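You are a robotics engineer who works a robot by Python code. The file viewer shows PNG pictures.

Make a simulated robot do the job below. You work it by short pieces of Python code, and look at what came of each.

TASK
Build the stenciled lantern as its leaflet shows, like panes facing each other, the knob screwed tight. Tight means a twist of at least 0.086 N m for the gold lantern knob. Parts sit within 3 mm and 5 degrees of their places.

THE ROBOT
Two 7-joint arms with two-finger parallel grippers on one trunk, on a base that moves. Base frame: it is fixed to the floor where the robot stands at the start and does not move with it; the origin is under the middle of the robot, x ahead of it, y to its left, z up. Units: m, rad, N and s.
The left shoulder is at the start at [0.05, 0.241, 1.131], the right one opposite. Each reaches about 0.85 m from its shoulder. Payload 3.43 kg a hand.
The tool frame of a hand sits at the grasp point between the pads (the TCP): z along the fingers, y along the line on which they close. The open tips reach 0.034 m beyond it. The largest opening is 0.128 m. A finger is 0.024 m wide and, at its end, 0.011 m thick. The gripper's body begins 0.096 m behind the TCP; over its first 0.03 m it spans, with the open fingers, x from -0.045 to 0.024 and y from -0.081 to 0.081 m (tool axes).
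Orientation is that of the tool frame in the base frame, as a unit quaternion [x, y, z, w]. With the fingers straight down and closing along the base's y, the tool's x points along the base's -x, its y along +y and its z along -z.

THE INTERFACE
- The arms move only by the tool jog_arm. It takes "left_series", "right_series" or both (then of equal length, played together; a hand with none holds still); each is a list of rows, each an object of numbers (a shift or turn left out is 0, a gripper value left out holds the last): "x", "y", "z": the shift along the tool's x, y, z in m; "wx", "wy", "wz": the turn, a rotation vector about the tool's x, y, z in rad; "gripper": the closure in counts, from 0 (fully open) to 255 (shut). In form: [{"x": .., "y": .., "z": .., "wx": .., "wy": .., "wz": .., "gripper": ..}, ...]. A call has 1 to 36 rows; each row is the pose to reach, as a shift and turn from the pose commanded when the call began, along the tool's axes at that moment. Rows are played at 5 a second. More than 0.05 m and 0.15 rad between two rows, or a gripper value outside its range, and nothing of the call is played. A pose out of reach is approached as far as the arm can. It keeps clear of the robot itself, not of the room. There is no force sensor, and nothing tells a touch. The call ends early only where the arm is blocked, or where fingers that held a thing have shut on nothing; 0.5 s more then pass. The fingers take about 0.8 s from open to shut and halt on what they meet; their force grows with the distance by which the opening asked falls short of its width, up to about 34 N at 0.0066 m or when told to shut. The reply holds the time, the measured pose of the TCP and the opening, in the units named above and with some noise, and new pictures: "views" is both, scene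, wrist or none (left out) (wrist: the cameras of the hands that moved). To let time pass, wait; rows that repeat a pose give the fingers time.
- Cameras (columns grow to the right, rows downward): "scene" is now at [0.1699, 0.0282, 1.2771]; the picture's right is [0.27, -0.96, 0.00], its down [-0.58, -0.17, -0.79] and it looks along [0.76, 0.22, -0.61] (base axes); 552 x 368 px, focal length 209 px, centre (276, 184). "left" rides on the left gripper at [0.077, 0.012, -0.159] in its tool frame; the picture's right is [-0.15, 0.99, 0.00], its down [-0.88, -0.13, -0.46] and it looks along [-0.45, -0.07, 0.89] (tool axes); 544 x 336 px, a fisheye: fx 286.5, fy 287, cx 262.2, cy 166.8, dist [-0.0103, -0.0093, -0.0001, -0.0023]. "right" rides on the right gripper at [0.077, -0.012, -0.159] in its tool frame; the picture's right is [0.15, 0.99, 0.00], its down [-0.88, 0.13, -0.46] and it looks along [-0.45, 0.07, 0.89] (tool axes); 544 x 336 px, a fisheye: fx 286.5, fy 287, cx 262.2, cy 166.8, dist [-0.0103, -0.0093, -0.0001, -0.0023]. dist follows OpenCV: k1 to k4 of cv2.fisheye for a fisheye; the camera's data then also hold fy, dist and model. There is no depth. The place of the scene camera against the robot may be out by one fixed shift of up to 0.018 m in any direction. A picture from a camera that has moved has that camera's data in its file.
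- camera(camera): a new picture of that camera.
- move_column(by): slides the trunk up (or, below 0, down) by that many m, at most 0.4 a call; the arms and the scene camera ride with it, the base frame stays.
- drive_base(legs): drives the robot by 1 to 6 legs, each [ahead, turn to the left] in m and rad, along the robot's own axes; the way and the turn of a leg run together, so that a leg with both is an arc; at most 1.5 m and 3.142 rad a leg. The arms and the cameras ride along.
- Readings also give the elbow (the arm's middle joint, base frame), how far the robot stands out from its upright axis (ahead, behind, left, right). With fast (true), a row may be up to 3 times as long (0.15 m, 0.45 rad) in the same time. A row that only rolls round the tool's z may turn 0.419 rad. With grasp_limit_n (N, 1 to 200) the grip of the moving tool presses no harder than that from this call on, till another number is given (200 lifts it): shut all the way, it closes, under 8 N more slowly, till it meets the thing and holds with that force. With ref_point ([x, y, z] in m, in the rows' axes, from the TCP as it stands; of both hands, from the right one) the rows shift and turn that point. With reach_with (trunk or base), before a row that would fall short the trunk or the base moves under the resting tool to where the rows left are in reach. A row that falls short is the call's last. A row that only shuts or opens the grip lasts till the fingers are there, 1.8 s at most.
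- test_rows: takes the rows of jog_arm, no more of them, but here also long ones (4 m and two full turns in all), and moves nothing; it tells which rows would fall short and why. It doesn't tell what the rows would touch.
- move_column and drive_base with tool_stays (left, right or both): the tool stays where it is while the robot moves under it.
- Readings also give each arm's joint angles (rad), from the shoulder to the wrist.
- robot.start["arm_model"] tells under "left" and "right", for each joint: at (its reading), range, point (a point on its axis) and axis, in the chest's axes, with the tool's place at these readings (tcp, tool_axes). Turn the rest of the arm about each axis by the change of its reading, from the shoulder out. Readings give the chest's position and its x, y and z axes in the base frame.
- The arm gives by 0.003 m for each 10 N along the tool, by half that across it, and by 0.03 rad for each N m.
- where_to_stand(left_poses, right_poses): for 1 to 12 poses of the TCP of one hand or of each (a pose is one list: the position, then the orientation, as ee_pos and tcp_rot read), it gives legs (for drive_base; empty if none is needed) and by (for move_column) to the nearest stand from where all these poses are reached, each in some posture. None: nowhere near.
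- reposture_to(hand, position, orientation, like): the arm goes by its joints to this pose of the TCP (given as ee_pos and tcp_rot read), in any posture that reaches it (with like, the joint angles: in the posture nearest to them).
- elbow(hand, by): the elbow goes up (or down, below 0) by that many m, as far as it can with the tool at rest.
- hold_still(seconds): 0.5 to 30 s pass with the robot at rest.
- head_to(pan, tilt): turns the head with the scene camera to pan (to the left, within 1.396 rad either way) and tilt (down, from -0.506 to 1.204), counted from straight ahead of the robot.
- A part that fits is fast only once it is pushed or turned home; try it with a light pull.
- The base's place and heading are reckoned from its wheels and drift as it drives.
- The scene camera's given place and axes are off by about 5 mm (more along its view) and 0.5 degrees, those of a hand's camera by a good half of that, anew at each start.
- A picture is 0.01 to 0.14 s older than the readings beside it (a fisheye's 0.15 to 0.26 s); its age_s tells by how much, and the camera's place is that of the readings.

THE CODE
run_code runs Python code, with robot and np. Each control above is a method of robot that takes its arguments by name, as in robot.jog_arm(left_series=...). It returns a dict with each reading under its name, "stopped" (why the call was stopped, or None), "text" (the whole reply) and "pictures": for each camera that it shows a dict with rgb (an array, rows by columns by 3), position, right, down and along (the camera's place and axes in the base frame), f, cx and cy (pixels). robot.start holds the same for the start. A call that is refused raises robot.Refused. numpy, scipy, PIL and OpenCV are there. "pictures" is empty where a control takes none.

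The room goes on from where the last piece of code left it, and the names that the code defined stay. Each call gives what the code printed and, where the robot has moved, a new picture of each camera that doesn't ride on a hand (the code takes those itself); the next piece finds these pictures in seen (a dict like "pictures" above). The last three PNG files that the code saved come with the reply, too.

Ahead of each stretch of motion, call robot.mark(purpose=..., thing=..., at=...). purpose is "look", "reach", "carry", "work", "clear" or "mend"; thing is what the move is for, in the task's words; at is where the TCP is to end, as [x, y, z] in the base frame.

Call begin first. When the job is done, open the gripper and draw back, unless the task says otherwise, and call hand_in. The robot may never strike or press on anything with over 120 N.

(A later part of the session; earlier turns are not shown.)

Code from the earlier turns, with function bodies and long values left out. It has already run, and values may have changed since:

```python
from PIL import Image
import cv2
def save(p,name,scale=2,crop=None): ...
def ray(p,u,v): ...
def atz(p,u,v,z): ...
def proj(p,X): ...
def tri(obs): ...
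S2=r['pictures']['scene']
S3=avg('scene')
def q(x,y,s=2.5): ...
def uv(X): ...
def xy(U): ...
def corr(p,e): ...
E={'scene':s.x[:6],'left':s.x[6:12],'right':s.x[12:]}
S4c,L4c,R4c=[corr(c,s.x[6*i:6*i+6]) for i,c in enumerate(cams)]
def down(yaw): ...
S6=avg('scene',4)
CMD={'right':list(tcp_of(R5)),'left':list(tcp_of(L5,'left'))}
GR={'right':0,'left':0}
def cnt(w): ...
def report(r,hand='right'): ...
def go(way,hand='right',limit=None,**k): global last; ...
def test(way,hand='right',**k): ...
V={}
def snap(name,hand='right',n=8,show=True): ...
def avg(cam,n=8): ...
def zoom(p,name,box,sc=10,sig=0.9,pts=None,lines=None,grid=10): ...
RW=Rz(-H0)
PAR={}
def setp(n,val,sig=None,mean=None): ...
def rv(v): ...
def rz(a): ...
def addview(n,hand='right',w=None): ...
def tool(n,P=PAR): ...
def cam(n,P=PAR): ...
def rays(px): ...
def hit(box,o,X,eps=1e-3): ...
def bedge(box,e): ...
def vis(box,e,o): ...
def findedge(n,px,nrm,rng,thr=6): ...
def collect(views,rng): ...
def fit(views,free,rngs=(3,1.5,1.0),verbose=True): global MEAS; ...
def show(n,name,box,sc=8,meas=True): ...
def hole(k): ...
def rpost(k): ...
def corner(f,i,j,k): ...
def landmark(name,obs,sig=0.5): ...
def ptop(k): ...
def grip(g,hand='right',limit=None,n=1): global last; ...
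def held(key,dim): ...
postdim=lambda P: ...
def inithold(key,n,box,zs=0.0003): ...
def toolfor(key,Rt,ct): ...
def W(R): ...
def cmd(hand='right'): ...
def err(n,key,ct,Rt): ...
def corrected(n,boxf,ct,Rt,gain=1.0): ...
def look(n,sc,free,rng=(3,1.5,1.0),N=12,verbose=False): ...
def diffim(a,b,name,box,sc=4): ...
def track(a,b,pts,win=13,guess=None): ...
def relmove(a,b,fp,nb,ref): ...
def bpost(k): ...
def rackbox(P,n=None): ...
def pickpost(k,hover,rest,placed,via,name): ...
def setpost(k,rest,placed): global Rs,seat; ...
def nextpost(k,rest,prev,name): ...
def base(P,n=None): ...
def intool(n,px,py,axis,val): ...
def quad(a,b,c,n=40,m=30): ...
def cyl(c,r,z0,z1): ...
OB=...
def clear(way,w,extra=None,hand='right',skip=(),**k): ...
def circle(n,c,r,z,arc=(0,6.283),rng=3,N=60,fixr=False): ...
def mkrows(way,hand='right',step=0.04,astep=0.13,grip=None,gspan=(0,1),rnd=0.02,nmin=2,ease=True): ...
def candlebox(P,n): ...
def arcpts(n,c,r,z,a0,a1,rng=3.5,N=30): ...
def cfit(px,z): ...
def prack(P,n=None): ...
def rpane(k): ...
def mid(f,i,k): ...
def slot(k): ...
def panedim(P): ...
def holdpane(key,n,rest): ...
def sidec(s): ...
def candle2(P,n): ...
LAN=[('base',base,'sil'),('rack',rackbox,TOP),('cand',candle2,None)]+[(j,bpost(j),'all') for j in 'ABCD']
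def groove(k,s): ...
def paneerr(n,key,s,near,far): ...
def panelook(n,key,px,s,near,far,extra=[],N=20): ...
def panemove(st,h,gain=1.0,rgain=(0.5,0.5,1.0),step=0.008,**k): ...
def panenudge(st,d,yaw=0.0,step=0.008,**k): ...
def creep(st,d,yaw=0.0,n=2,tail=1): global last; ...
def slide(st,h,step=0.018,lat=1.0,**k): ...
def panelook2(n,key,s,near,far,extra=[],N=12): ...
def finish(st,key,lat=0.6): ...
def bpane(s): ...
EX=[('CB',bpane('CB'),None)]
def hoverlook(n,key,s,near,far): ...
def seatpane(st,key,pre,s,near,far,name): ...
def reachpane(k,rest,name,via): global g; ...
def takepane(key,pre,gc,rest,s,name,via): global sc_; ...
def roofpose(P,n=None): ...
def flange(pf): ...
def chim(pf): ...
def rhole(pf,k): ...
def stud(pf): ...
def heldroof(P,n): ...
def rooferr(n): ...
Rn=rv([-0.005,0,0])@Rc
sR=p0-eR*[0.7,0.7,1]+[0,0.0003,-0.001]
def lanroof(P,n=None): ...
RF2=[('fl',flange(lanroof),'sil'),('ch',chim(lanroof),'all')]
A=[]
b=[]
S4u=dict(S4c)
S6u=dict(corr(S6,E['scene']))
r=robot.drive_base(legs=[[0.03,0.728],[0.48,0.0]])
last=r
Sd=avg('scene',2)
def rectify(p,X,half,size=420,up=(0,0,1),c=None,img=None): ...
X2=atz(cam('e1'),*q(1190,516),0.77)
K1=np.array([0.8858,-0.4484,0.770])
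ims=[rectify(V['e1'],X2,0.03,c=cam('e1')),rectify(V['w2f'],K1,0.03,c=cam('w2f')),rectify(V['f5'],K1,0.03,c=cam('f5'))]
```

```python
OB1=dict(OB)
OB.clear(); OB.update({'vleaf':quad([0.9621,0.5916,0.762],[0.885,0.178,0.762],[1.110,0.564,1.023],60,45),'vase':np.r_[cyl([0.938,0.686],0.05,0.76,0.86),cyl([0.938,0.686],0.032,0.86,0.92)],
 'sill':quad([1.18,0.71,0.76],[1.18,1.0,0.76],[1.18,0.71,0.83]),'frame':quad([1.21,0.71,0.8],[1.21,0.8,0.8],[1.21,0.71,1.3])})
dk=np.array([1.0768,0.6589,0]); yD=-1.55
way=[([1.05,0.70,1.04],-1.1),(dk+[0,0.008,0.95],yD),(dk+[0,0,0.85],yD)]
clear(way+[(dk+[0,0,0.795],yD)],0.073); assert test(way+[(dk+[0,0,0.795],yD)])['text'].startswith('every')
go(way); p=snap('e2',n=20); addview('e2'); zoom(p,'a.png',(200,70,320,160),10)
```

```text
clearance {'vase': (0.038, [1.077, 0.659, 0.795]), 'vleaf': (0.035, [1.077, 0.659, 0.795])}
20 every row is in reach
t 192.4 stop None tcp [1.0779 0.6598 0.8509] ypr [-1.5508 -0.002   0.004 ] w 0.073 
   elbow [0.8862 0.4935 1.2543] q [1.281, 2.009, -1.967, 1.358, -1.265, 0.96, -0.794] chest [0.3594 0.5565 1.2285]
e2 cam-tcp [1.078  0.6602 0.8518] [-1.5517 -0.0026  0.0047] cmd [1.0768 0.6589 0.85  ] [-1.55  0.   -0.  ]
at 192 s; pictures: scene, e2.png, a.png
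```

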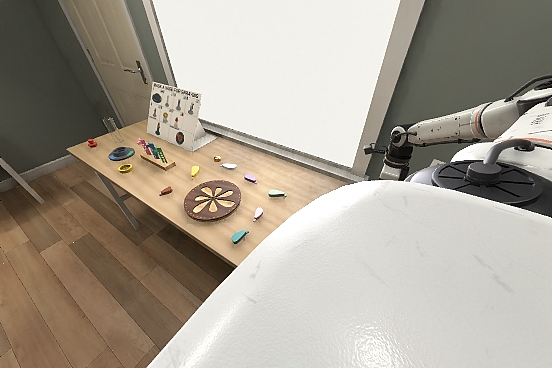

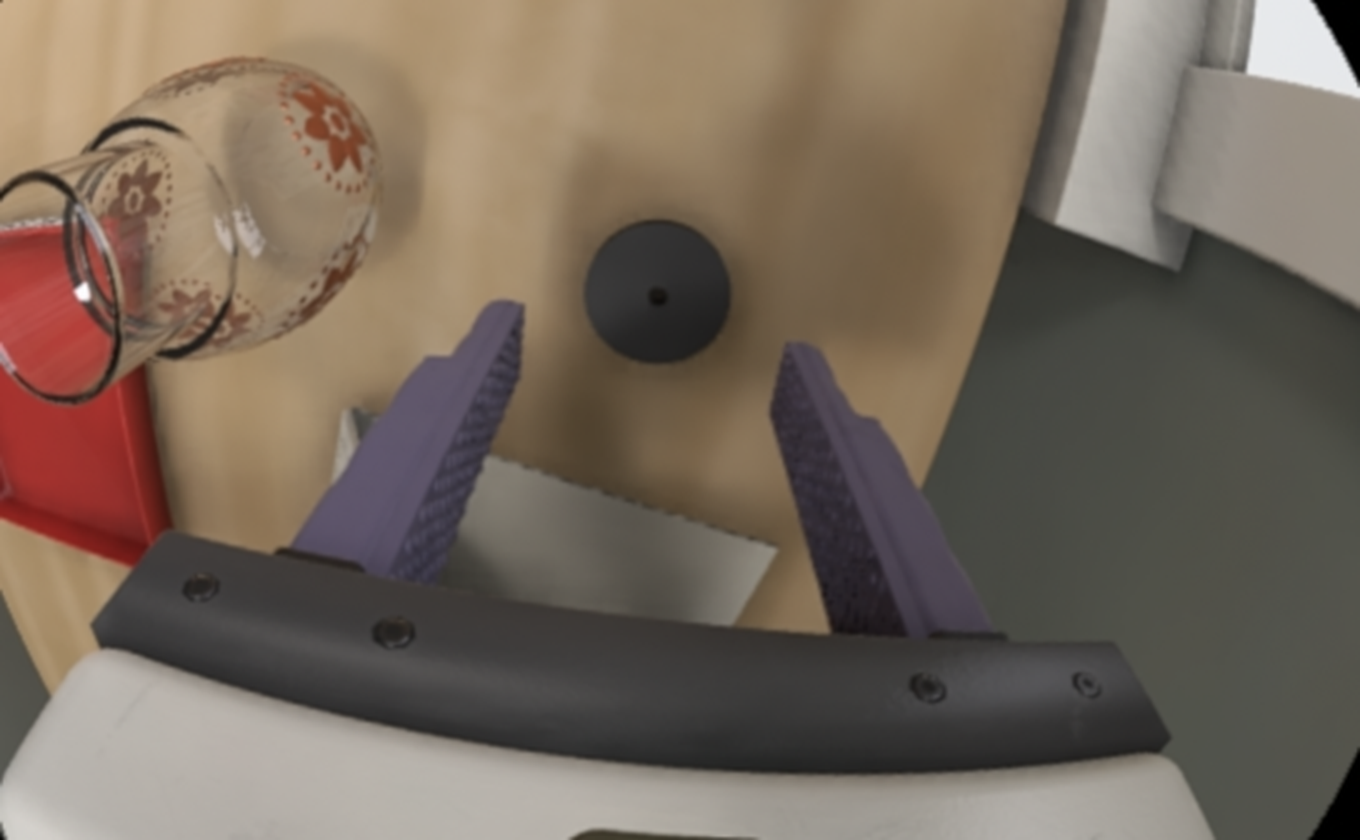

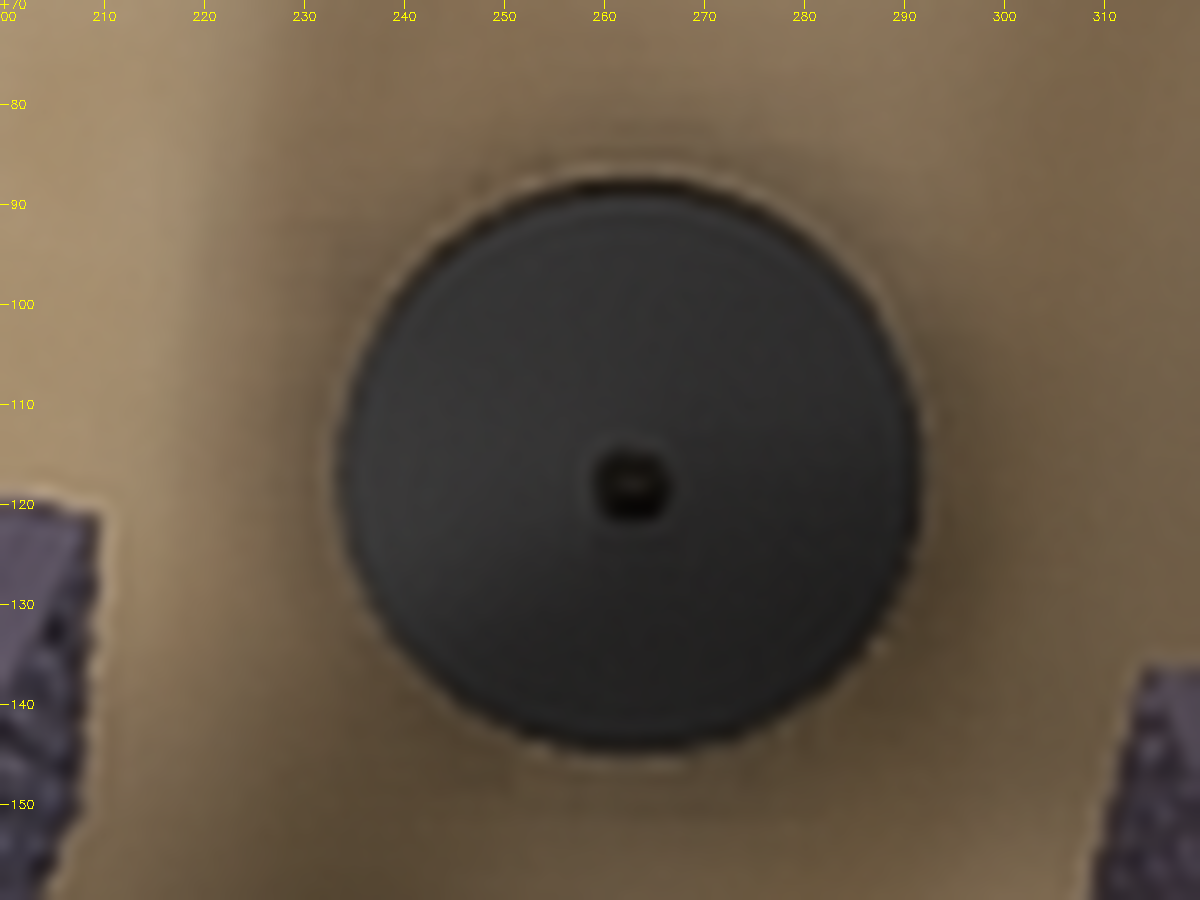

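```python
print('foot',tri([(cam('e1'),*q(333,369)),(cam('e2'),*q(779,548))]),'hole',tri([(cam('e1'),*q(461,330)),(cam('e2'),262.8,118.2)]))
print('near rim on table',circle('e2',atz(cam('e2'),262.5,116,0.7595),0.026,0.7595,arc=(0.1,3.04),rng=1.2))
for z in (0.762,0.764,0.766,0.768): print(z,'far rim',circle('e2',atz(cam('e2'),262.5,117,z),0.026,z,arc=(3.24,6.18),rng=1.5),'hole',circle('e2',atz(cam('e2'),262.8,118.2,z),0.0035,z,rng=1.2,N=20))
print(tool('e2')[1],cmd()[0])
Image.fromarray(np.hstack([rectify(S4c,atz(S4c,*q(420,526),0.765),0.04),rectify(L4c,atz(L4c,*q(835,521),0.765),0.04)])).save('a.png')
```

```text
foot (array([1.1538, 0.5551, 0.7535]), [0.0001, 0.0001]) hole (array([1.0805, 0.6604, 0.7634]), [0.002, 0.002])
near rim on table (array([1.0795, 0.6636]), np.float64(0.026), 60, 6e-05)
0.762 far rim (array([1.0798, 0.6623]), np.float64(0.0265), 60, 8e-05) hole (array([1.0798, 0.6619]), np.float64(0.0034), 20, 6e-05)
0.764 far rim (array([1.0797, 0.663 ]), np.float64(0.0263), 60, 7e-05) hole (array([1.0797, 0.6626]), np.float64(0.0034), 20, 8e-05)
0.766 far rim (array([1.0795, 0.6635]), np.float64(0.0261), 60, 8e-05) hole (array([1.0796, 0.6631]), np.float64(0.0034), 20, 6e-05)
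0.768 far rim (array([1.0794, 0.6641]), np.float64(0.0259), 60, 8e-05) hole (array([1.0794, 0.6638]), np.float64(0.0033), 20, 6e-05)
[1.078  0.66   0.8513] [1.0768 0.6589 0.85  ]
at 192 s; pictures: a.png
```

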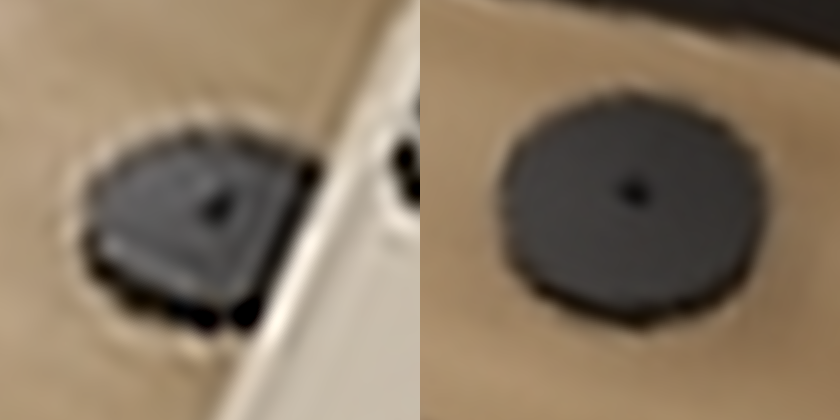

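```python
import inspect
print(OB.keys(), OB1.keys())
print(cmd())
```

```text
dict_keys(['vleaf', 'vase', 'sill', 'frame']) dict_keys(['leaf', 'vleaf', 'stick', 'bowl', 'glue', 'posts', 'CB', 'AD', 'DB', 'AC'])
(array([1.0768, 0.6589, 0.85  ]), array([[-0.0208,  0.9998,  0.    ],
       [ 0.9998,  0.0208,  0.    ],
       [ 0.    ,  0.    , -1.    ]]))
at 192 s; pictures: none, as the robot has not moved
```

```python
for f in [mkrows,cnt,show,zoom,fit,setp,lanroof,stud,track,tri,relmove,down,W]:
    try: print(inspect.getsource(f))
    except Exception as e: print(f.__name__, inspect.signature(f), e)
print({k:PAR[k] for k in ['base','bdim','pdim','rfd','lr','he_right']})
print(GR)
show('e2','e2.png',(0,0,544,336),2.5)
```

```text
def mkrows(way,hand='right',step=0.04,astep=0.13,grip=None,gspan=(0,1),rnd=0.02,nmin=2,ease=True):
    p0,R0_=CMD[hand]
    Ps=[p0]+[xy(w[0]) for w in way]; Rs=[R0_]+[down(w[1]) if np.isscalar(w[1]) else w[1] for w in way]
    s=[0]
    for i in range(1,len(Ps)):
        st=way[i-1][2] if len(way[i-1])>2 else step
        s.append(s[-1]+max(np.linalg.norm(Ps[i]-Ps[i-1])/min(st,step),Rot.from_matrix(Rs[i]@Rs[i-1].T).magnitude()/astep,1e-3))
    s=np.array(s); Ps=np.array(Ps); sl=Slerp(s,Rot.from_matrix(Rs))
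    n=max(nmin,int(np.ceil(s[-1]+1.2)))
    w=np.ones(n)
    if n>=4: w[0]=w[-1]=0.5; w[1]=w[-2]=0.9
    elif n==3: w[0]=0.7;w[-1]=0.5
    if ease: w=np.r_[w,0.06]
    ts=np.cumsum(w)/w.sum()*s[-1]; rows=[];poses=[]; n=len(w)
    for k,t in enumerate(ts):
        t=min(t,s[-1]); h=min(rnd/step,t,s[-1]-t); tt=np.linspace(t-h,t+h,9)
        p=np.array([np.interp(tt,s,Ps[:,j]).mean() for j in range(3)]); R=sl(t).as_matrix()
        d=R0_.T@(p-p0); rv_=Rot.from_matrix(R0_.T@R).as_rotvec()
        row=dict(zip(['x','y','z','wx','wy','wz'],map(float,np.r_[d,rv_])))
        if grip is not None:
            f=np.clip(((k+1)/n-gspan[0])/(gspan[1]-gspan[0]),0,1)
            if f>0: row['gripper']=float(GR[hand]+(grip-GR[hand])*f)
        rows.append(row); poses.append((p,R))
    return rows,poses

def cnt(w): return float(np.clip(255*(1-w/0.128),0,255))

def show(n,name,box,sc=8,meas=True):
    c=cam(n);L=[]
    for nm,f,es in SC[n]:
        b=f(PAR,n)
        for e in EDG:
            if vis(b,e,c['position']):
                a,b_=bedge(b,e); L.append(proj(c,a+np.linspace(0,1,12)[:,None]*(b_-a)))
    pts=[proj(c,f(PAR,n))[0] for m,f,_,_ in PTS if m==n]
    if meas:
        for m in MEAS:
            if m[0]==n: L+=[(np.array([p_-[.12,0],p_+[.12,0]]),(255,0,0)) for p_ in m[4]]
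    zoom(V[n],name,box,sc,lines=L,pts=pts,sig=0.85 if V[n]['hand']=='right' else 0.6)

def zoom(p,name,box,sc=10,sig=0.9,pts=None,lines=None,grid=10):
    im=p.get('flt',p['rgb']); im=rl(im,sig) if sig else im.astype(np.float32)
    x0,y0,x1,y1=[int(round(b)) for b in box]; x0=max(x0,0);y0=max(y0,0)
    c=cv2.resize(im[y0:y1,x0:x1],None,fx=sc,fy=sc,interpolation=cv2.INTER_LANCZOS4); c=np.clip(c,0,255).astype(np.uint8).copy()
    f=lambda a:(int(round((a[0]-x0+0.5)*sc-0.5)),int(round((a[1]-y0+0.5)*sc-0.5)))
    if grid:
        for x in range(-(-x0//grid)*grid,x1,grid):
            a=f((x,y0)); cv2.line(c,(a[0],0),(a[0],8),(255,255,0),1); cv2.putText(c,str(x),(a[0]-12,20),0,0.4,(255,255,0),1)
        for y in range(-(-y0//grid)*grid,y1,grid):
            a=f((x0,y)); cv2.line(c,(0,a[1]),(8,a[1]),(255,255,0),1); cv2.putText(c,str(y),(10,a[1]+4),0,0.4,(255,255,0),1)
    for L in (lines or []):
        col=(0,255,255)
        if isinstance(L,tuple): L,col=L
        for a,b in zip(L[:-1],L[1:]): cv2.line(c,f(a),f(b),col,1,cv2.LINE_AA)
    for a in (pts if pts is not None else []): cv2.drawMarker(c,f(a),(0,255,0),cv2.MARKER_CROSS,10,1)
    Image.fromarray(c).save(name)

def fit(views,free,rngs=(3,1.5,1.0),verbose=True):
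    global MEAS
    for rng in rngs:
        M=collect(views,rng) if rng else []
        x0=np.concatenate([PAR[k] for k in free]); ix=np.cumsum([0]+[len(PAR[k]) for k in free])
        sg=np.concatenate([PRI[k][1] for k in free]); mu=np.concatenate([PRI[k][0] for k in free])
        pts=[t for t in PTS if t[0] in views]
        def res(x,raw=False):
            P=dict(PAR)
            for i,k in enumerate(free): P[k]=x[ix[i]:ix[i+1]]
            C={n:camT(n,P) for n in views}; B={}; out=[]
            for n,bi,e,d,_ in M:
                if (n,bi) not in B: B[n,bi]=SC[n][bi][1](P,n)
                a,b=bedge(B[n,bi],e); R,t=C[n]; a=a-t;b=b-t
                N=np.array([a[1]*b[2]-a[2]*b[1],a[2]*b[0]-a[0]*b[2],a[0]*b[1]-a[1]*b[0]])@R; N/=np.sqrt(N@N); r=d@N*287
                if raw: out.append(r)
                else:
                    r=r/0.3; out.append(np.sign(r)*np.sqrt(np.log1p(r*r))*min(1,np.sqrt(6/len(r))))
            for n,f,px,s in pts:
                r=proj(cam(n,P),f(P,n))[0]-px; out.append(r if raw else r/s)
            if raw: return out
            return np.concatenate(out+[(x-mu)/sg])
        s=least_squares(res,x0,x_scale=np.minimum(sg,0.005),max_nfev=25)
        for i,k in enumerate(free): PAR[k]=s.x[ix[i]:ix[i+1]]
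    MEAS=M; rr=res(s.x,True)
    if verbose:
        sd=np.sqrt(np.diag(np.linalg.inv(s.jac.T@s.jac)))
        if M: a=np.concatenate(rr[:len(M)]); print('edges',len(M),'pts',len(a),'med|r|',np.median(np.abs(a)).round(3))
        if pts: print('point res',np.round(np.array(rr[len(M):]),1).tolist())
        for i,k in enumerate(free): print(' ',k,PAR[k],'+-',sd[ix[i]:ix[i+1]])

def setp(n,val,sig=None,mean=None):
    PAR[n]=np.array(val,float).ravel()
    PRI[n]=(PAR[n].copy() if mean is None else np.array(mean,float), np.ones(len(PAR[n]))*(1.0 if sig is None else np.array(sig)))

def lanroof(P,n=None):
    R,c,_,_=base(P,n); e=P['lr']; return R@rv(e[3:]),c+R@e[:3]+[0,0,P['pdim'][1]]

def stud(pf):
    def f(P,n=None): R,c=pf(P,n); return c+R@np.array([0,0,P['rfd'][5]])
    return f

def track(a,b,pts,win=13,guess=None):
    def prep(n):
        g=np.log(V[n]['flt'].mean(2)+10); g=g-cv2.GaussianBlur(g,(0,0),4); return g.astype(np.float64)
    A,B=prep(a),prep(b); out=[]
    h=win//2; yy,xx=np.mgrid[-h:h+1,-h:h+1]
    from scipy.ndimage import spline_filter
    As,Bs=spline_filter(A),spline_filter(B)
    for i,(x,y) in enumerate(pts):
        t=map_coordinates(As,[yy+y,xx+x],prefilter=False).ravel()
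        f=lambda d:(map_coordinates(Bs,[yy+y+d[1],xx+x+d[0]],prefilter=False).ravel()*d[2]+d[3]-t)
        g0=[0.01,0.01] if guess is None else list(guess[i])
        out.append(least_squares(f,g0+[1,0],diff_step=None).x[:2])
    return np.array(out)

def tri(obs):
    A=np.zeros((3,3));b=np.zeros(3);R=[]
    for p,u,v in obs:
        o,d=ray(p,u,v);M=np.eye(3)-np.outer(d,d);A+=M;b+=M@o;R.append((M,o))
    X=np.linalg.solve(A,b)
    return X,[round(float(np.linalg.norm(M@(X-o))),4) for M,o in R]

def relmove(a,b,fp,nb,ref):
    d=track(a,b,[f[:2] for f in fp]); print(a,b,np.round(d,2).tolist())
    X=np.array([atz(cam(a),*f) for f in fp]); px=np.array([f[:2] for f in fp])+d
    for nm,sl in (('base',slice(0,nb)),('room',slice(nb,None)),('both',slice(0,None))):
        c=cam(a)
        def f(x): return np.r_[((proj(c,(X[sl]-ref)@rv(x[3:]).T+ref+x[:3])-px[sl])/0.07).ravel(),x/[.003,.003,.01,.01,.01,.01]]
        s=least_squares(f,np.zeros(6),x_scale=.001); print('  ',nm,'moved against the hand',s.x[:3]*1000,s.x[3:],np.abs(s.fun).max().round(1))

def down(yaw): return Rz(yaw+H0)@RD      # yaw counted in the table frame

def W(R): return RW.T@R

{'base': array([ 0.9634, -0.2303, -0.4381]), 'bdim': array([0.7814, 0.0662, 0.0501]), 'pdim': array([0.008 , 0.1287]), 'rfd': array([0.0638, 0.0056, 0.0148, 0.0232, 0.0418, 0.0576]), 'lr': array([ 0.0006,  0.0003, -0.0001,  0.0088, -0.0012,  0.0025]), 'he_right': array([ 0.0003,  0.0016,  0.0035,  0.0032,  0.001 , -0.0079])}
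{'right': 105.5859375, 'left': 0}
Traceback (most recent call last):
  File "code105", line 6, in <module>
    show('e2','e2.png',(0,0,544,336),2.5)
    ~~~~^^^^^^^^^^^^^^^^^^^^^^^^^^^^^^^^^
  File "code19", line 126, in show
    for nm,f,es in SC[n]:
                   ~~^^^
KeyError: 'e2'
at 192 s; pictures: none, as the robot has not moved
```

```python
a=np.linspace(0,6.283,40)
c=cam('e2')
ring=lambda cx,cy,r,z: np.c_[cx+r*np.cos(a),cy+r*np.sin(a),z+0*a]
zoom(V['e2'],'e2.png',(0,0,544,336),2.5,lines=[proj(c,ring(1.0795,0.6636,0.026,0.7655))],grid=50)
way=[((1.0783,0.6625,0.81),-1.55),((1.0783,0.6625,0.7945),-1.55,0.012)]
test(way); clear(way,0.073)
```

```text
5 every row is in reach
clearance {'vleaf': (0.038, [1.078, 0.662, 0.795]), 'vase': (0.038, [1.077, 0.659, 0.844]), 'sill': (0.059, [1.078, 0.662, 0.8])}
at 192 s; pictures: scene, e2.png
```

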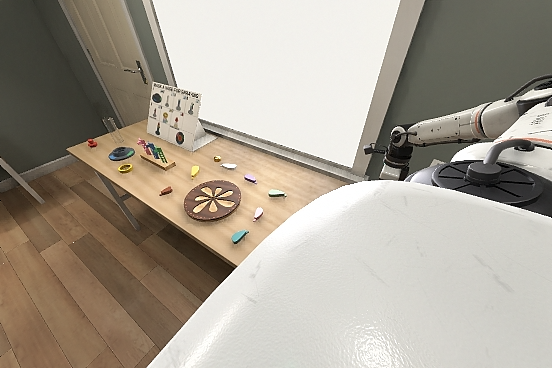

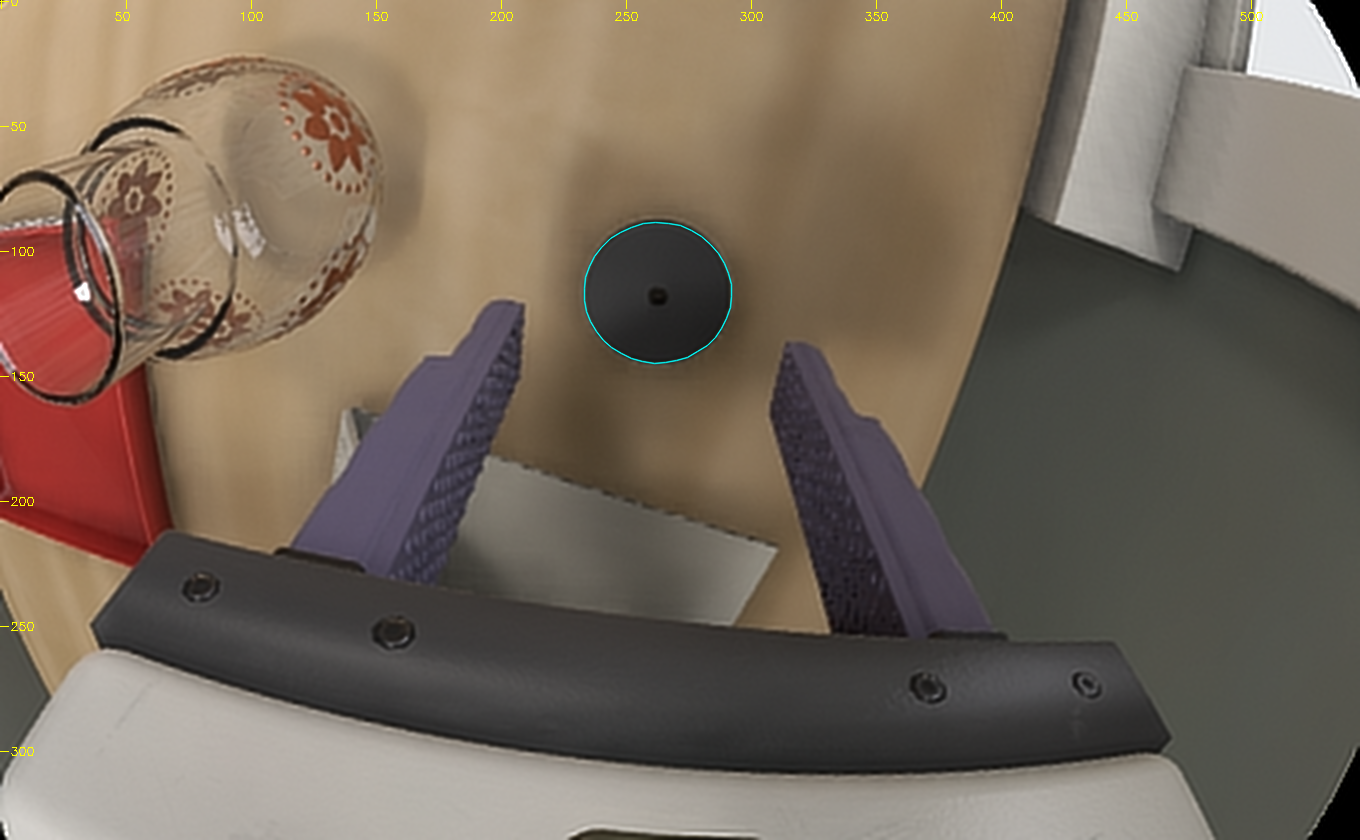

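```python
robot.mark(purpose='reach',thing='black disc (lantern cap)',at=list(map(float,xy((1.0783,0.6625,0.7938)))))
way=[((1.0783,0.6625,0.808),-1.55),((1.0783,0.6625,0.7938),-1.55,0.010)]
go(way,step=0.025)
snap('e3',n=10,show=False); addview('e3'); print(tool('e3'))
c=cam('e3')
print(circle('e3',(1.0795,0.6636),0.026,0.7655))
zoom(V['e3'],'e3.png',(180,70,350,200),7,lines=[proj(c,ring(1.0795,0.6636,0.026,0.7655))],grid=10)
```

```text
t 194.3 stop None tcp [1.0806 0.6634 0.7946] ypr [-1.5536 -0.0004  0.0028] w 0.076 
   elbow [0.903  0.5318 1.23  ] q [1.356, 1.866, -2.236, 1.223, -1.11, 0.798, -0.876] chest [0.3593 0.5566 1.2285]
e3 cam-tcp [1.0797 0.664  0.7932] [-1.5527  0.0006  0.005 ] cmd [1.0783 0.6625 0.7938] [-1.55  0.   -0.  ]
(array([[-0.0181,  0.9998, -0.0006],
       [ 0.9998,  0.0181,  0.005 ],
       [ 0.005 , -0.0005, -1.    ]]), array([1.0801, 0.6637, 0.7939]))
(array([1.0804, 0.6632]), np.float64(0.0269), 52, 0.00024)
at 194 s; pictures: scene, e3.png
```

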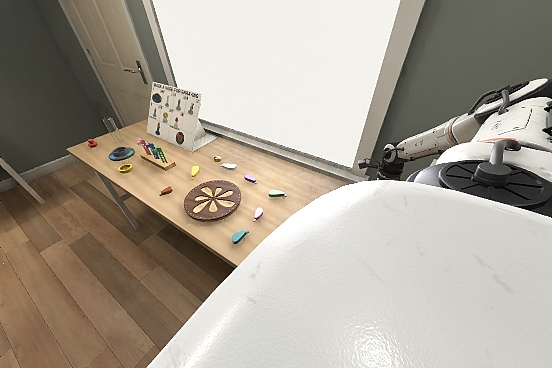

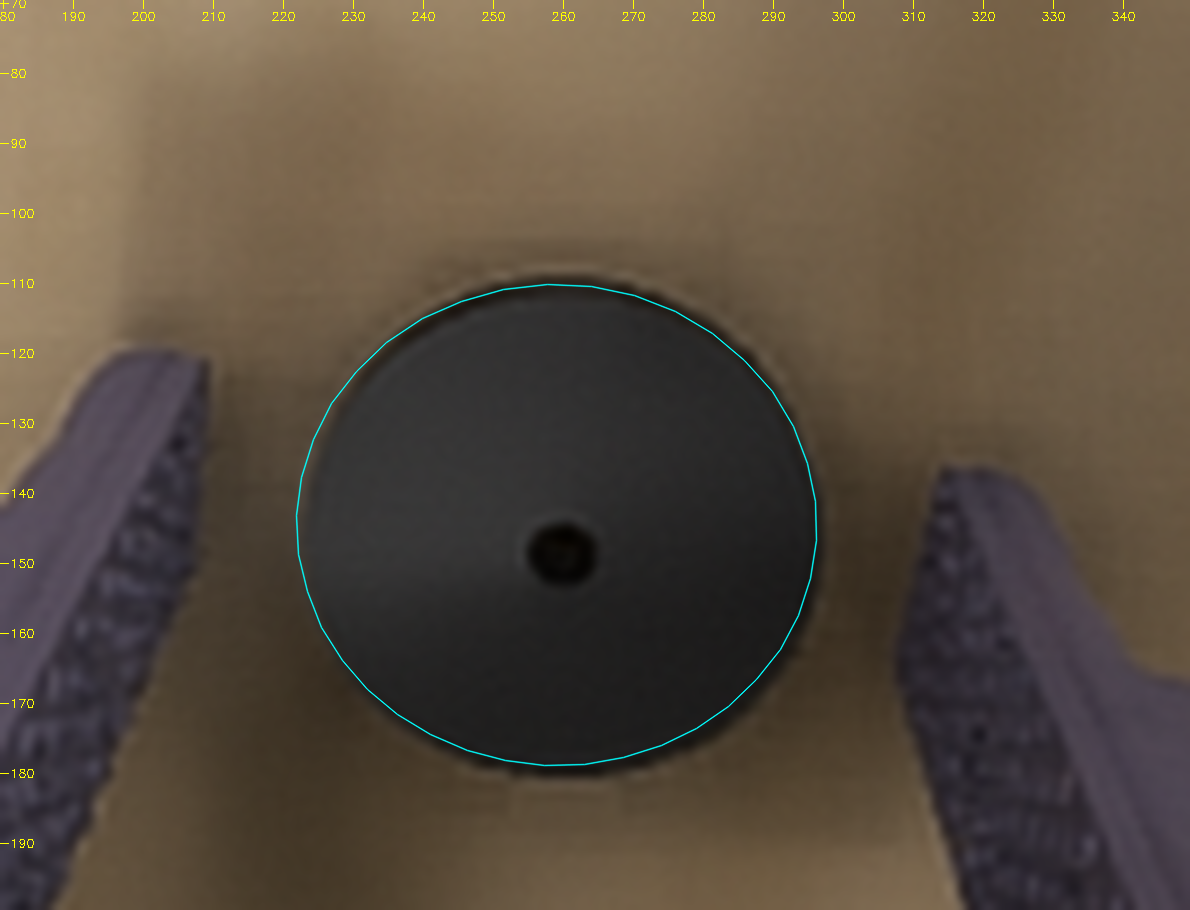

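```python
for z in (0.760,0.763,0.7655,0.768,0.771):
    print(z,circle('e2',(1.0795,0.6636),0.026,z),circle('e3',(1.0804,0.6632),0.0269,z))
def darkc(n,x,y,r=7):
    g=V[n]['flt'].mean(2); yy,xx=np.mgrid[y-r:y+r+1,x-r:x+r+1]; p=g[y-r:y+r+1,x-r:x+r+1]
    rr=np.hypot(xx-x,yy-y); A=np.c_[np.ones((rr>r-1.5).sum()),xx[rr>r-1.5],yy[rr>r-1.5]]; k=np.linalg.lstsq(A,p[rr>r-1.5],rcond=None)[0]; bg=k[0]+k[1]*xx+k[2]*yy
    w=np.clip((bg-p)/(bg-p.min()),0,1); w[w<0.15]=0
    return (w*xx).sum()/w.sum(),(w*yy).sum()/w.sum(),np.sqrt(w.sum()/np.pi)
h2=darkc('e2',263,118); h3=darkc('e3',260,149,8); print(h2,h3)
print(tri([(cam('e2'),*h2[:2]),(cam('e3'),*h3[:2])]))
print(intool('e3',209,121,1,-0.0375),intool('e3',314,137,1,0.0375),intool('e3',307.5,162,1,0.0375),intool('e3',207,148,1,-0.0375))
im=V['e3']['flt'].copy(); im=np.clip((im/255)**0.6*255*1.5,0,255)
zoom({'flt':im,'rgb':im},'e3.png',(190,90,330,195),9,grid=10)
```

```text
0.76 (array([1.0799, 0.6623]), np.float64(0.0271), 57, 0.00025) (array([1.0805, 0.6619]), np.float64(0.0269), 50, 0.00022)
0.763 (array([1.0797, 0.6632]), np.float64(0.0268), 58, 0.00023) (array([1.0806, 0.6621]), np.float64(0.0272), 51, 0.00028)
0.7655 (array([1.0795, 0.6639]), np.float64(0.0265), 58, 0.00027) (array([1.0804, 0.6632]), np.float64(0.0269), 52, 0.00027)
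0.768 (array([1.0794, 0.6646]), np.float64(0.0262), 58, 0.00023) (array([1.0803, 0.6642]), np.float64(0.0265), 51, 0.00027)
0.771 (array([1.0793, 0.6655]), np.float64(0.0259), 59, 0.00024) (array([1.08  , 0.6654]), np.float64(0.026), 52, 0.00025)
(np.float64(262.8316876228839), np.float64(118.57229981850492), np.float64(3.3553577633795495)) (np.float64(259.99745865561056), np.float64(148.94725031781596), np.float64(4.490611799936788))
(array([1.0797, 0.6651, 0.7736]), [0.0003, 0.0003])
[ 0.0121 -0.0375  0.0314] [0.0106 0.0375 0.0343] [-0.0102  0.0375  0.0356] [-0.0091 -0.0375  0.0328]
at 194 s; pictures: e3.png
```

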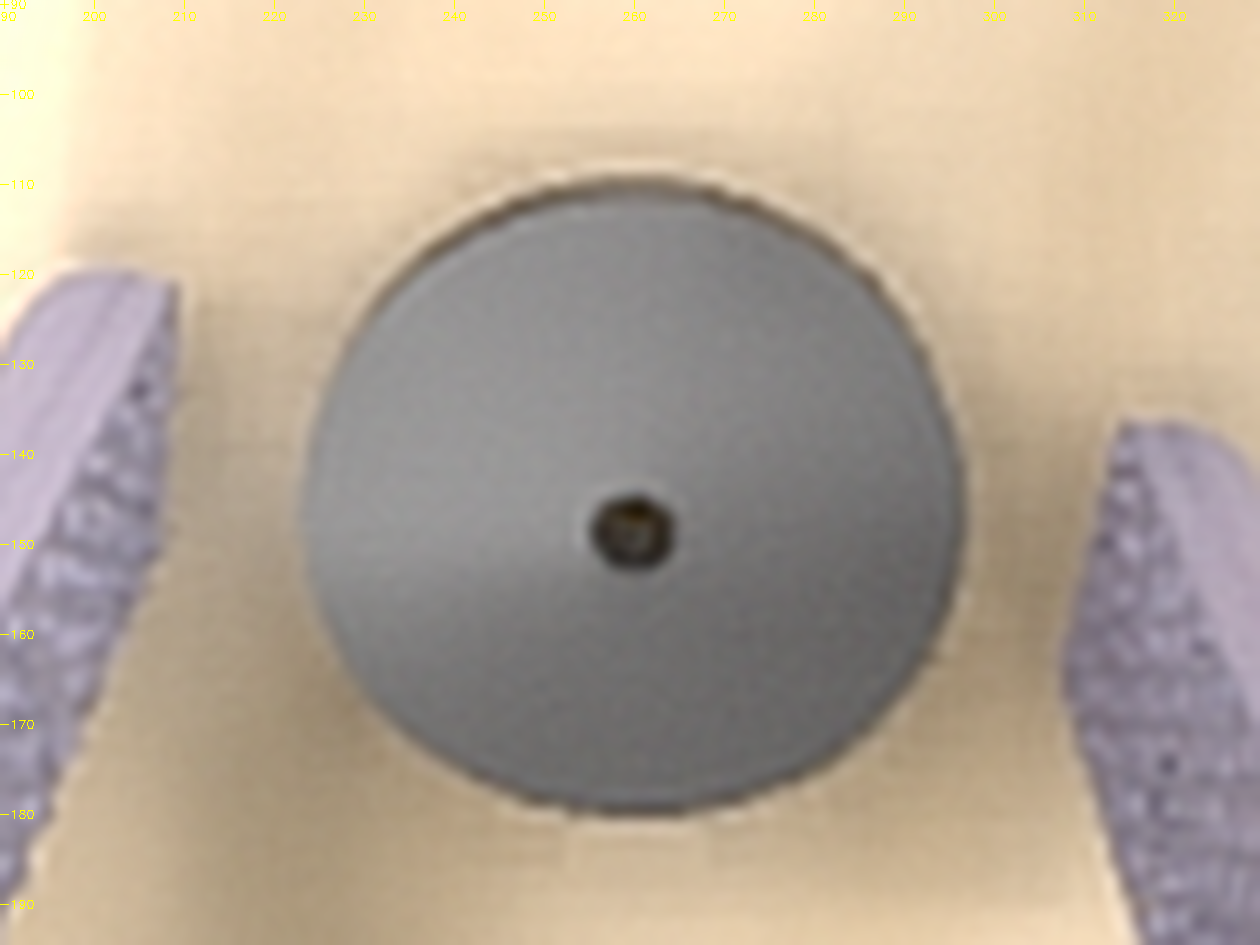

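```python
grip(255,limit=15)
snap('e4',n=10,show=False); addview('e4'); print(tool('e4'))
im=V['e4']['flt'].copy(); im=np.clip((im/255)**0.6*255*1.5,0,255)
zoom({'flt':im,'rgb':im},'e4.png',(190,90,330,195),9,grid=10)
print(darkc('e4',260,149,8))
```

```text
t 196.3 stop None tcp [1.0793 0.6623 0.7947] ypr [-1.5564 -0.0012 -0.0016] w 0.0512 
   elbow [0.9012 0.5296 1.234 ] q [1.353, 1.864, -2.234, 1.223, -1.11, 0.799, -0.871] chest [0.3591 0.5564 1.2285]
e4 cam-tcp [1.0805 0.6622 0.7937] [-1.5529 -0.0009  0.0005] cmd [1.0783 0.6625 0.7938] [-1.55  0.   -0.  ]
(array([[-0.0179,  0.9998,  0.0009],
       [ 0.9998,  0.0179,  0.0005],
       [ 0.0005,  0.0009, -1.    ]]), array([1.0799, 0.6623, 0.7942]))
(np.float64(259.8552671443434), np.float64(147.76439814526785), np.float64(4.30069350624033))
at 196 s; pictures: scene, e4.png
```

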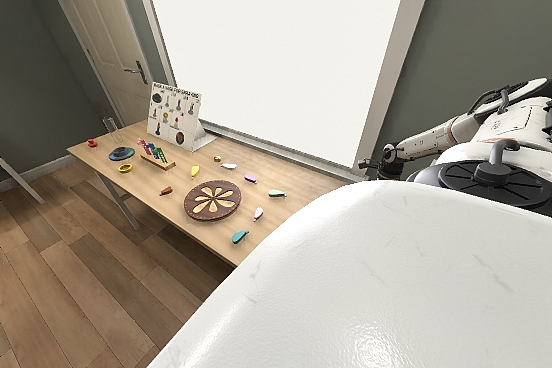

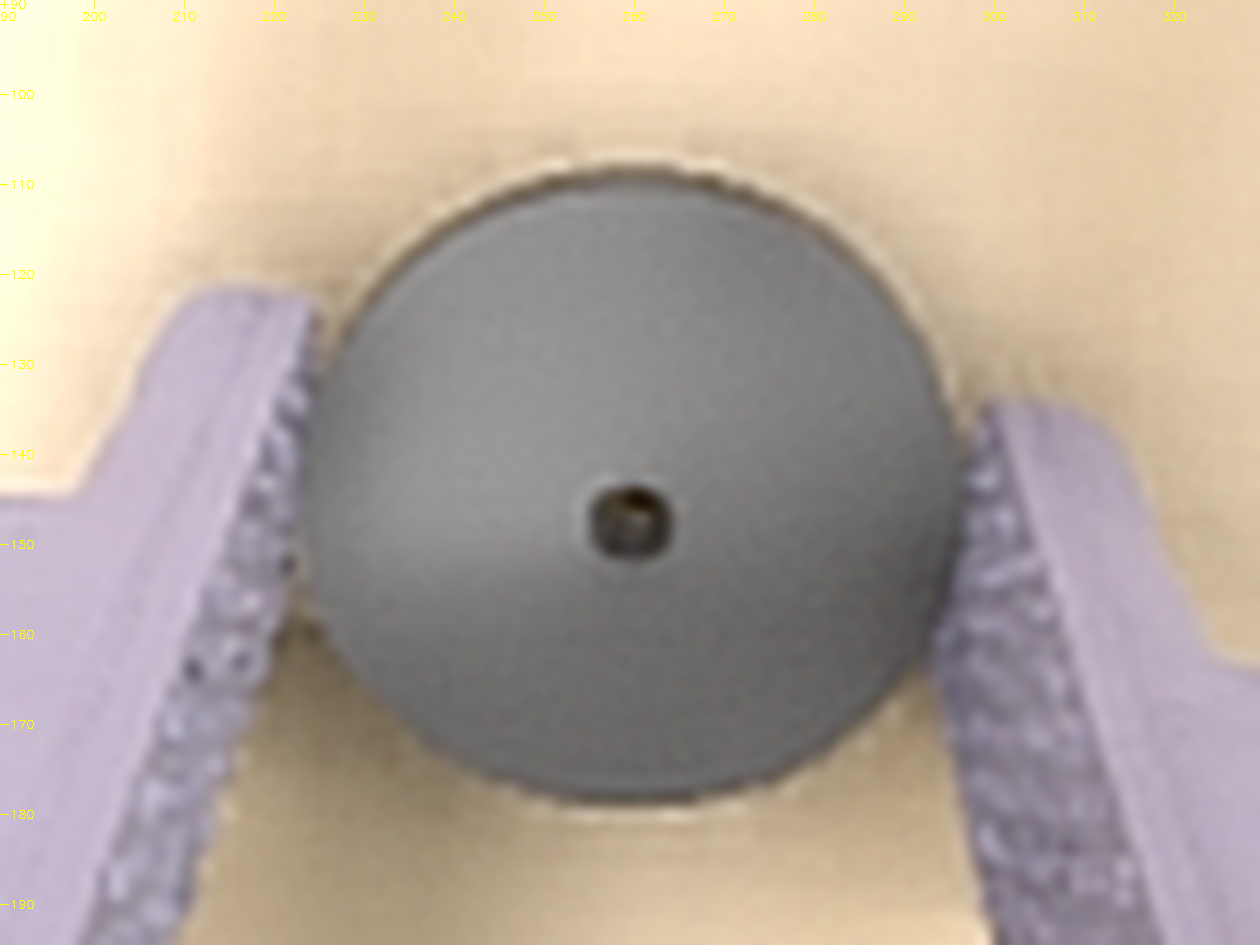

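```python
robot.mark(purpose='carry',thing='black disc (lantern cap)',at=list(map(float,xy((0.9634,-0.2303,0.987)))))
go([((1.0783,0.6625,0.80),-1.55,0.012),((1.0783,0.6625,0.845),-1.55)],step=0.025)
snap('e5',n=10,show=False); addview('e5'); print(tool('e5'))
def bright(n,f,box,sc=9,g=0.6,k=1.5,**kw):
    im=V[n]['flt'].copy(); im=np.clip((im/255)**g*255*k,0,255)
    zoom({'flt':im,'rgb':im},f,box,sc,**kw)
bright('e5','e5.png',(190,90,330,195))
print(darkc('e5',260,148,8))
```

```text
t 197.5 stop None tcp [1.0792 0.662  0.8459] ypr [-1.5564 -0.0012 -0.0016] w 0.0511 
   elbow [0.8945 0.5003 1.2511] q [1.295, 1.983, -1.995, 1.33, -1.255, 0.953, -0.799] chest [0.3593 0.5574 1.2303]
e5 cam-tcp [1.0804 0.6641 0.8461] [-1.554  -0.0014  0.0013] cmd [1.0783 0.6625 0.845 ] [-1.55  0.   -0.  ]
(array([[-0.0168,  0.9999,  0.0014],
       [ 0.9999,  0.0168,  0.0013],
       [ 0.0013,  0.0014, -1.    ]]), array([1.0798, 0.663 , 0.846 ]))
(np.float64(259.88943965673843), np.float64(149.19944720770394), np.float64(3.3988289861294865))
at 198 s; pictures: scene, e5.png
```

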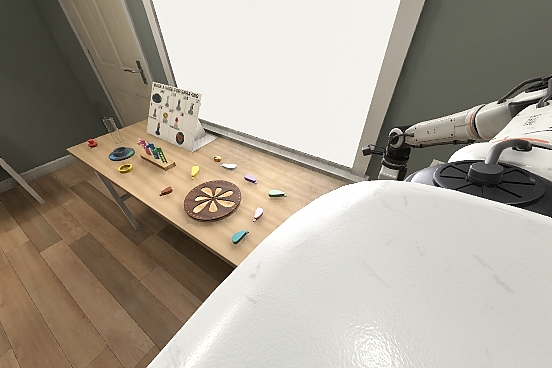

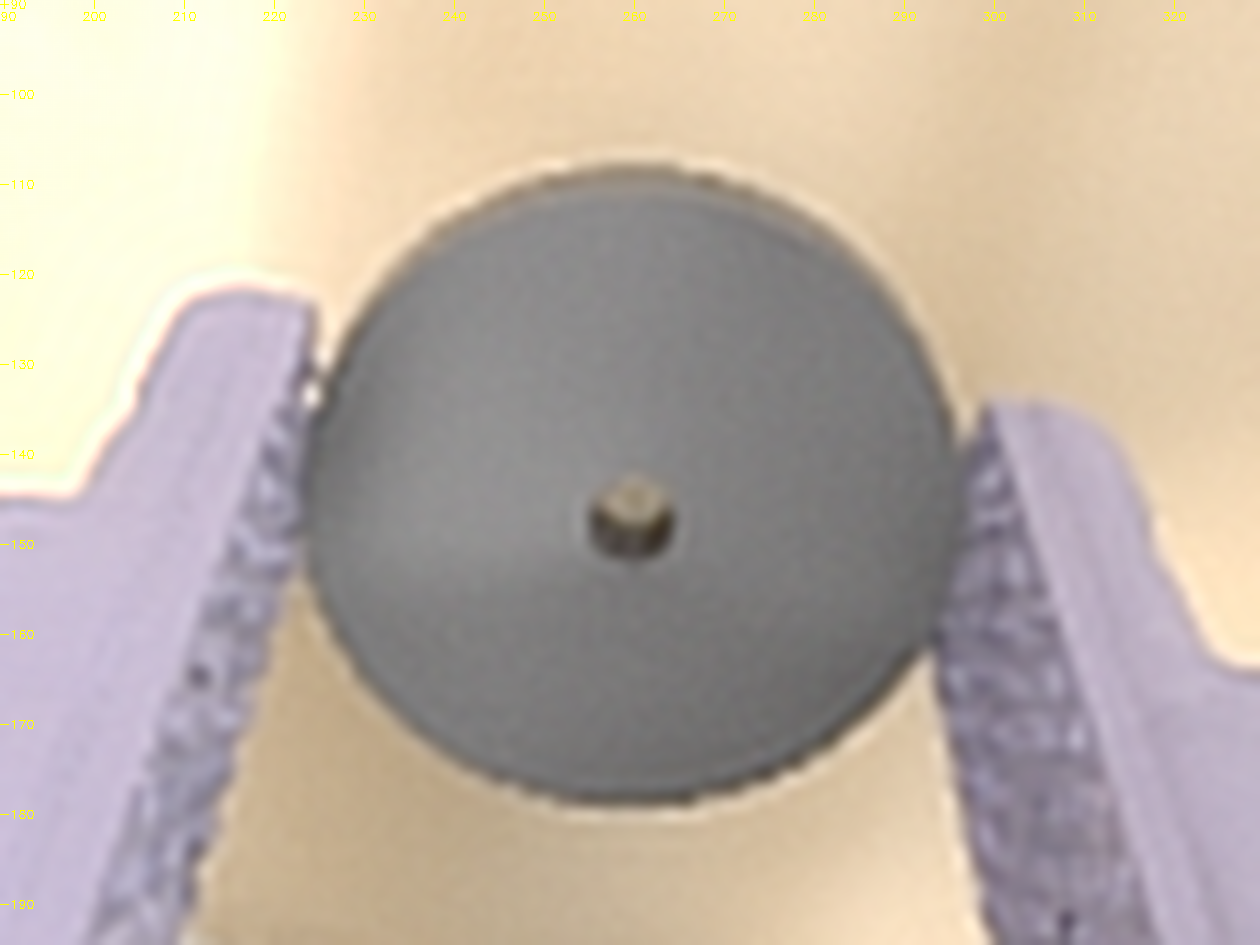

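```python
way=[((1.074,0.668,0.95),-1.52),((1.03,0.70,1.06),-1.3),((0.934,0.765,1.11),-0.9)]
r=test(way); clear(way,0.052)
if 'every row' in r['text']:
    go(way)
    snap('e6',n=6,show=True); addview('e6')
    ch=uv(last['chest position']); el=uv(last['right_elbow'])
    d=rz(-0.728)@(el-ch) if callable(rz) else None
    print('elbow there',np.array([0.351,0.033,ch[2]])+d)
    print({k:v for k,v in last.items() if k not in('pictures','text')})
```

```text
12 every row is in reach
clearance {'vleaf': (0.045, [1.078, 0.663, 0.852]), 'vase': (0.048, [1.078, 0.663, 0.863])}
t 200.5 stop None tcp [0.936  0.7672 1.1104] ypr [-0.8993  0.     -0.    ] w 0.0511 
   elbow [0.8723 0.4772 1.3084] q [1.107, 2.131, -0.967, 1.888, -1.278, 1.682, -0.827] chest [0.3593 0.5587 1.2294]
e6 cam-tcp [0.9355 0.7679 1.1109] [-0.8977  0.001   0.001 ] cmd [0.934 0.765 1.11 ] [-0.9  0.  -0. ]
elbow there [ 0.6798 -0.3691  1.3084]
{'stopped': None, 't': 200.5, 'left_ee_pos': [-0.2527, 0.9351, 1.1275], 'left_tcp_rot': [0.811, -0.586, -0.001, -0.001], 'left_grip_width': 0.1278, 'left_joint angles': [-0.524, 2.238, 0.667, 1.894, 2.121, -1.426, 0.668], 'left_elbow': [-0.3413, 0.6474, 1.396], 'right_ee_pos': [0.6461, 1.0233, 1.1104], 'right_tcp_rot': [0.285, 0.958, 0.0, 0.0], 'right_grip_width': 0.0511, 'right_joint angles': [1.107, 2.131, -0.967, 1.888, -1.278, 1.682, -0.827], 'right_elbow': [0.6772, 0.7281, 1.3084], "right joints allow a turn about the tool's z of": [4.189, -2.094], 'trunk travel left (down, up)': [-0.4, 0.001], 'robot x, y, heading': [0.1651, 0.6389, 1.89], 'stands out': [0.457, 0.28, 0.552, 0.643], 'chest position': [0.1647, 0.6435, 1.2294], 'chest axes': [[-0.3128, 0.9498, 0.0], [-0.9498, -0.3128, 0.0001], [0.0001, 0.0, 1.0]], 'head pan, tilt': [-1.0, 0.7]}
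at 201 s; pictures: scene, e6.png
```

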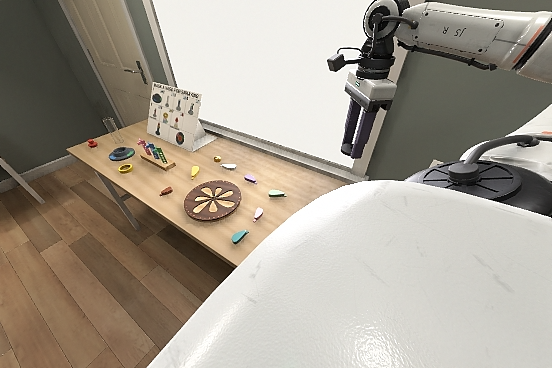

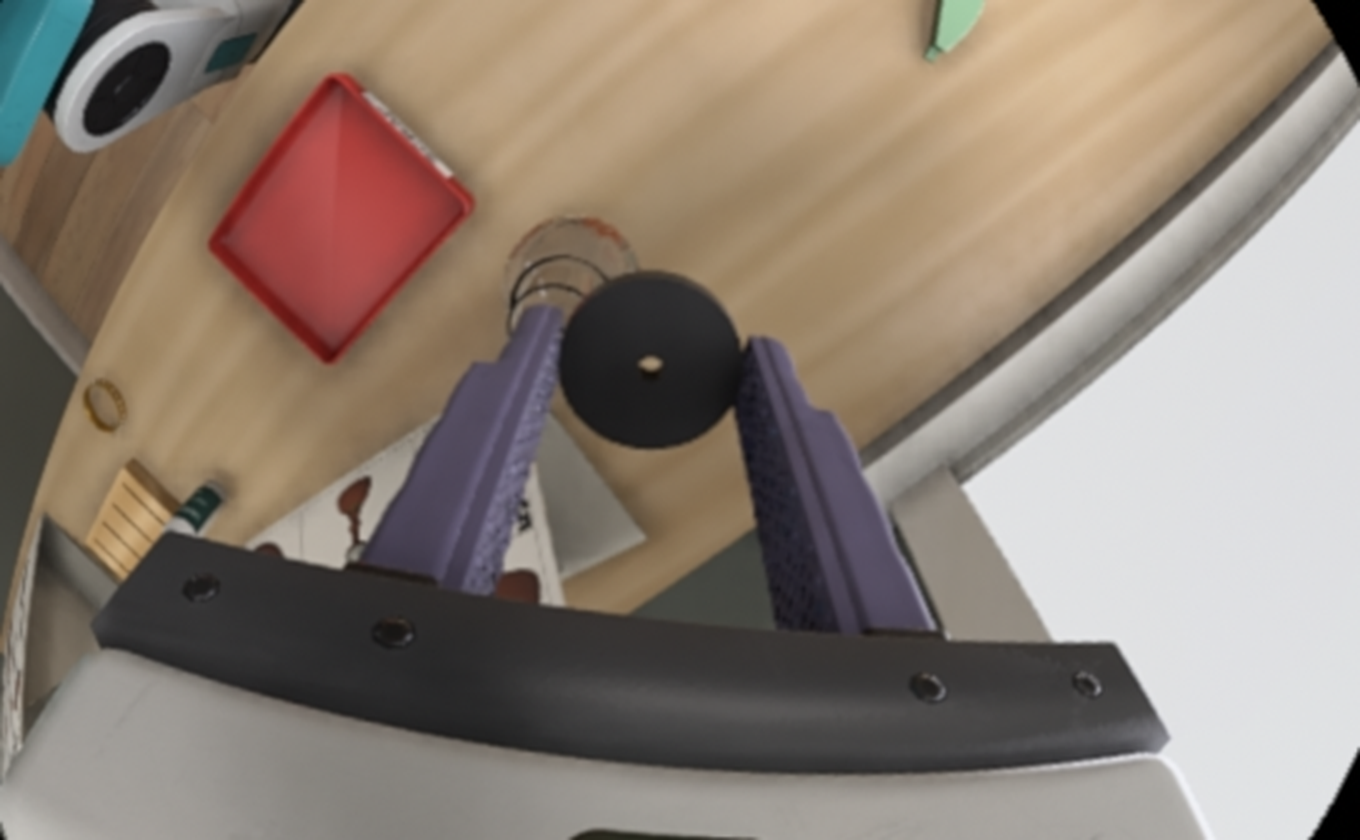

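```python
r=robot.drive_base(legs=[[-0.48,0],[-0.03,-0.728]]); last=r; report(r); print(r['robot x, y, heading'],r['stands out'])
if r['stopped']: print(r['text'])
snap('f1',n=12,show=True); addview('f1')
CMD['right']=[xy(tool('f1')[1]),W(tool('f1')[0])]
OB2=dict(OB); OB.clear(); OB.update(OB1); print(cmd())
```

```text
t 205.4 stop None tcp [ 0.9133 -0.1777  1.1105] ypr [-1.6308  0.0017 -0.0011] w 0.0511 
   elbow [ 0.6686 -0.3526  1.3079] q [1.105, 2.131, -0.967, 1.888, -1.279, 1.681, -0.827] chest [0.3425 0.051  1.2302]
[0.3089, 0.157, 1.158] [0.457, 0.28, 0.552, 0.643]
f1 cam-tcp [ 0.913  -0.1767  1.1109] [-1.6284  0.0006 -0.001 ] cmd [0.934 0.765 1.11 ] [-0.9  0.  -0. ]
(array([ 0.9131, -0.1772,  1.1107]), array([[ 0.0576,  0.9983, -0.0006],
       [ 0.9983, -0.0576, -0.001 ],
       [-0.0011, -0.0005, -1.    ]]))
at 205 s; pictures: scene, f1.png
```

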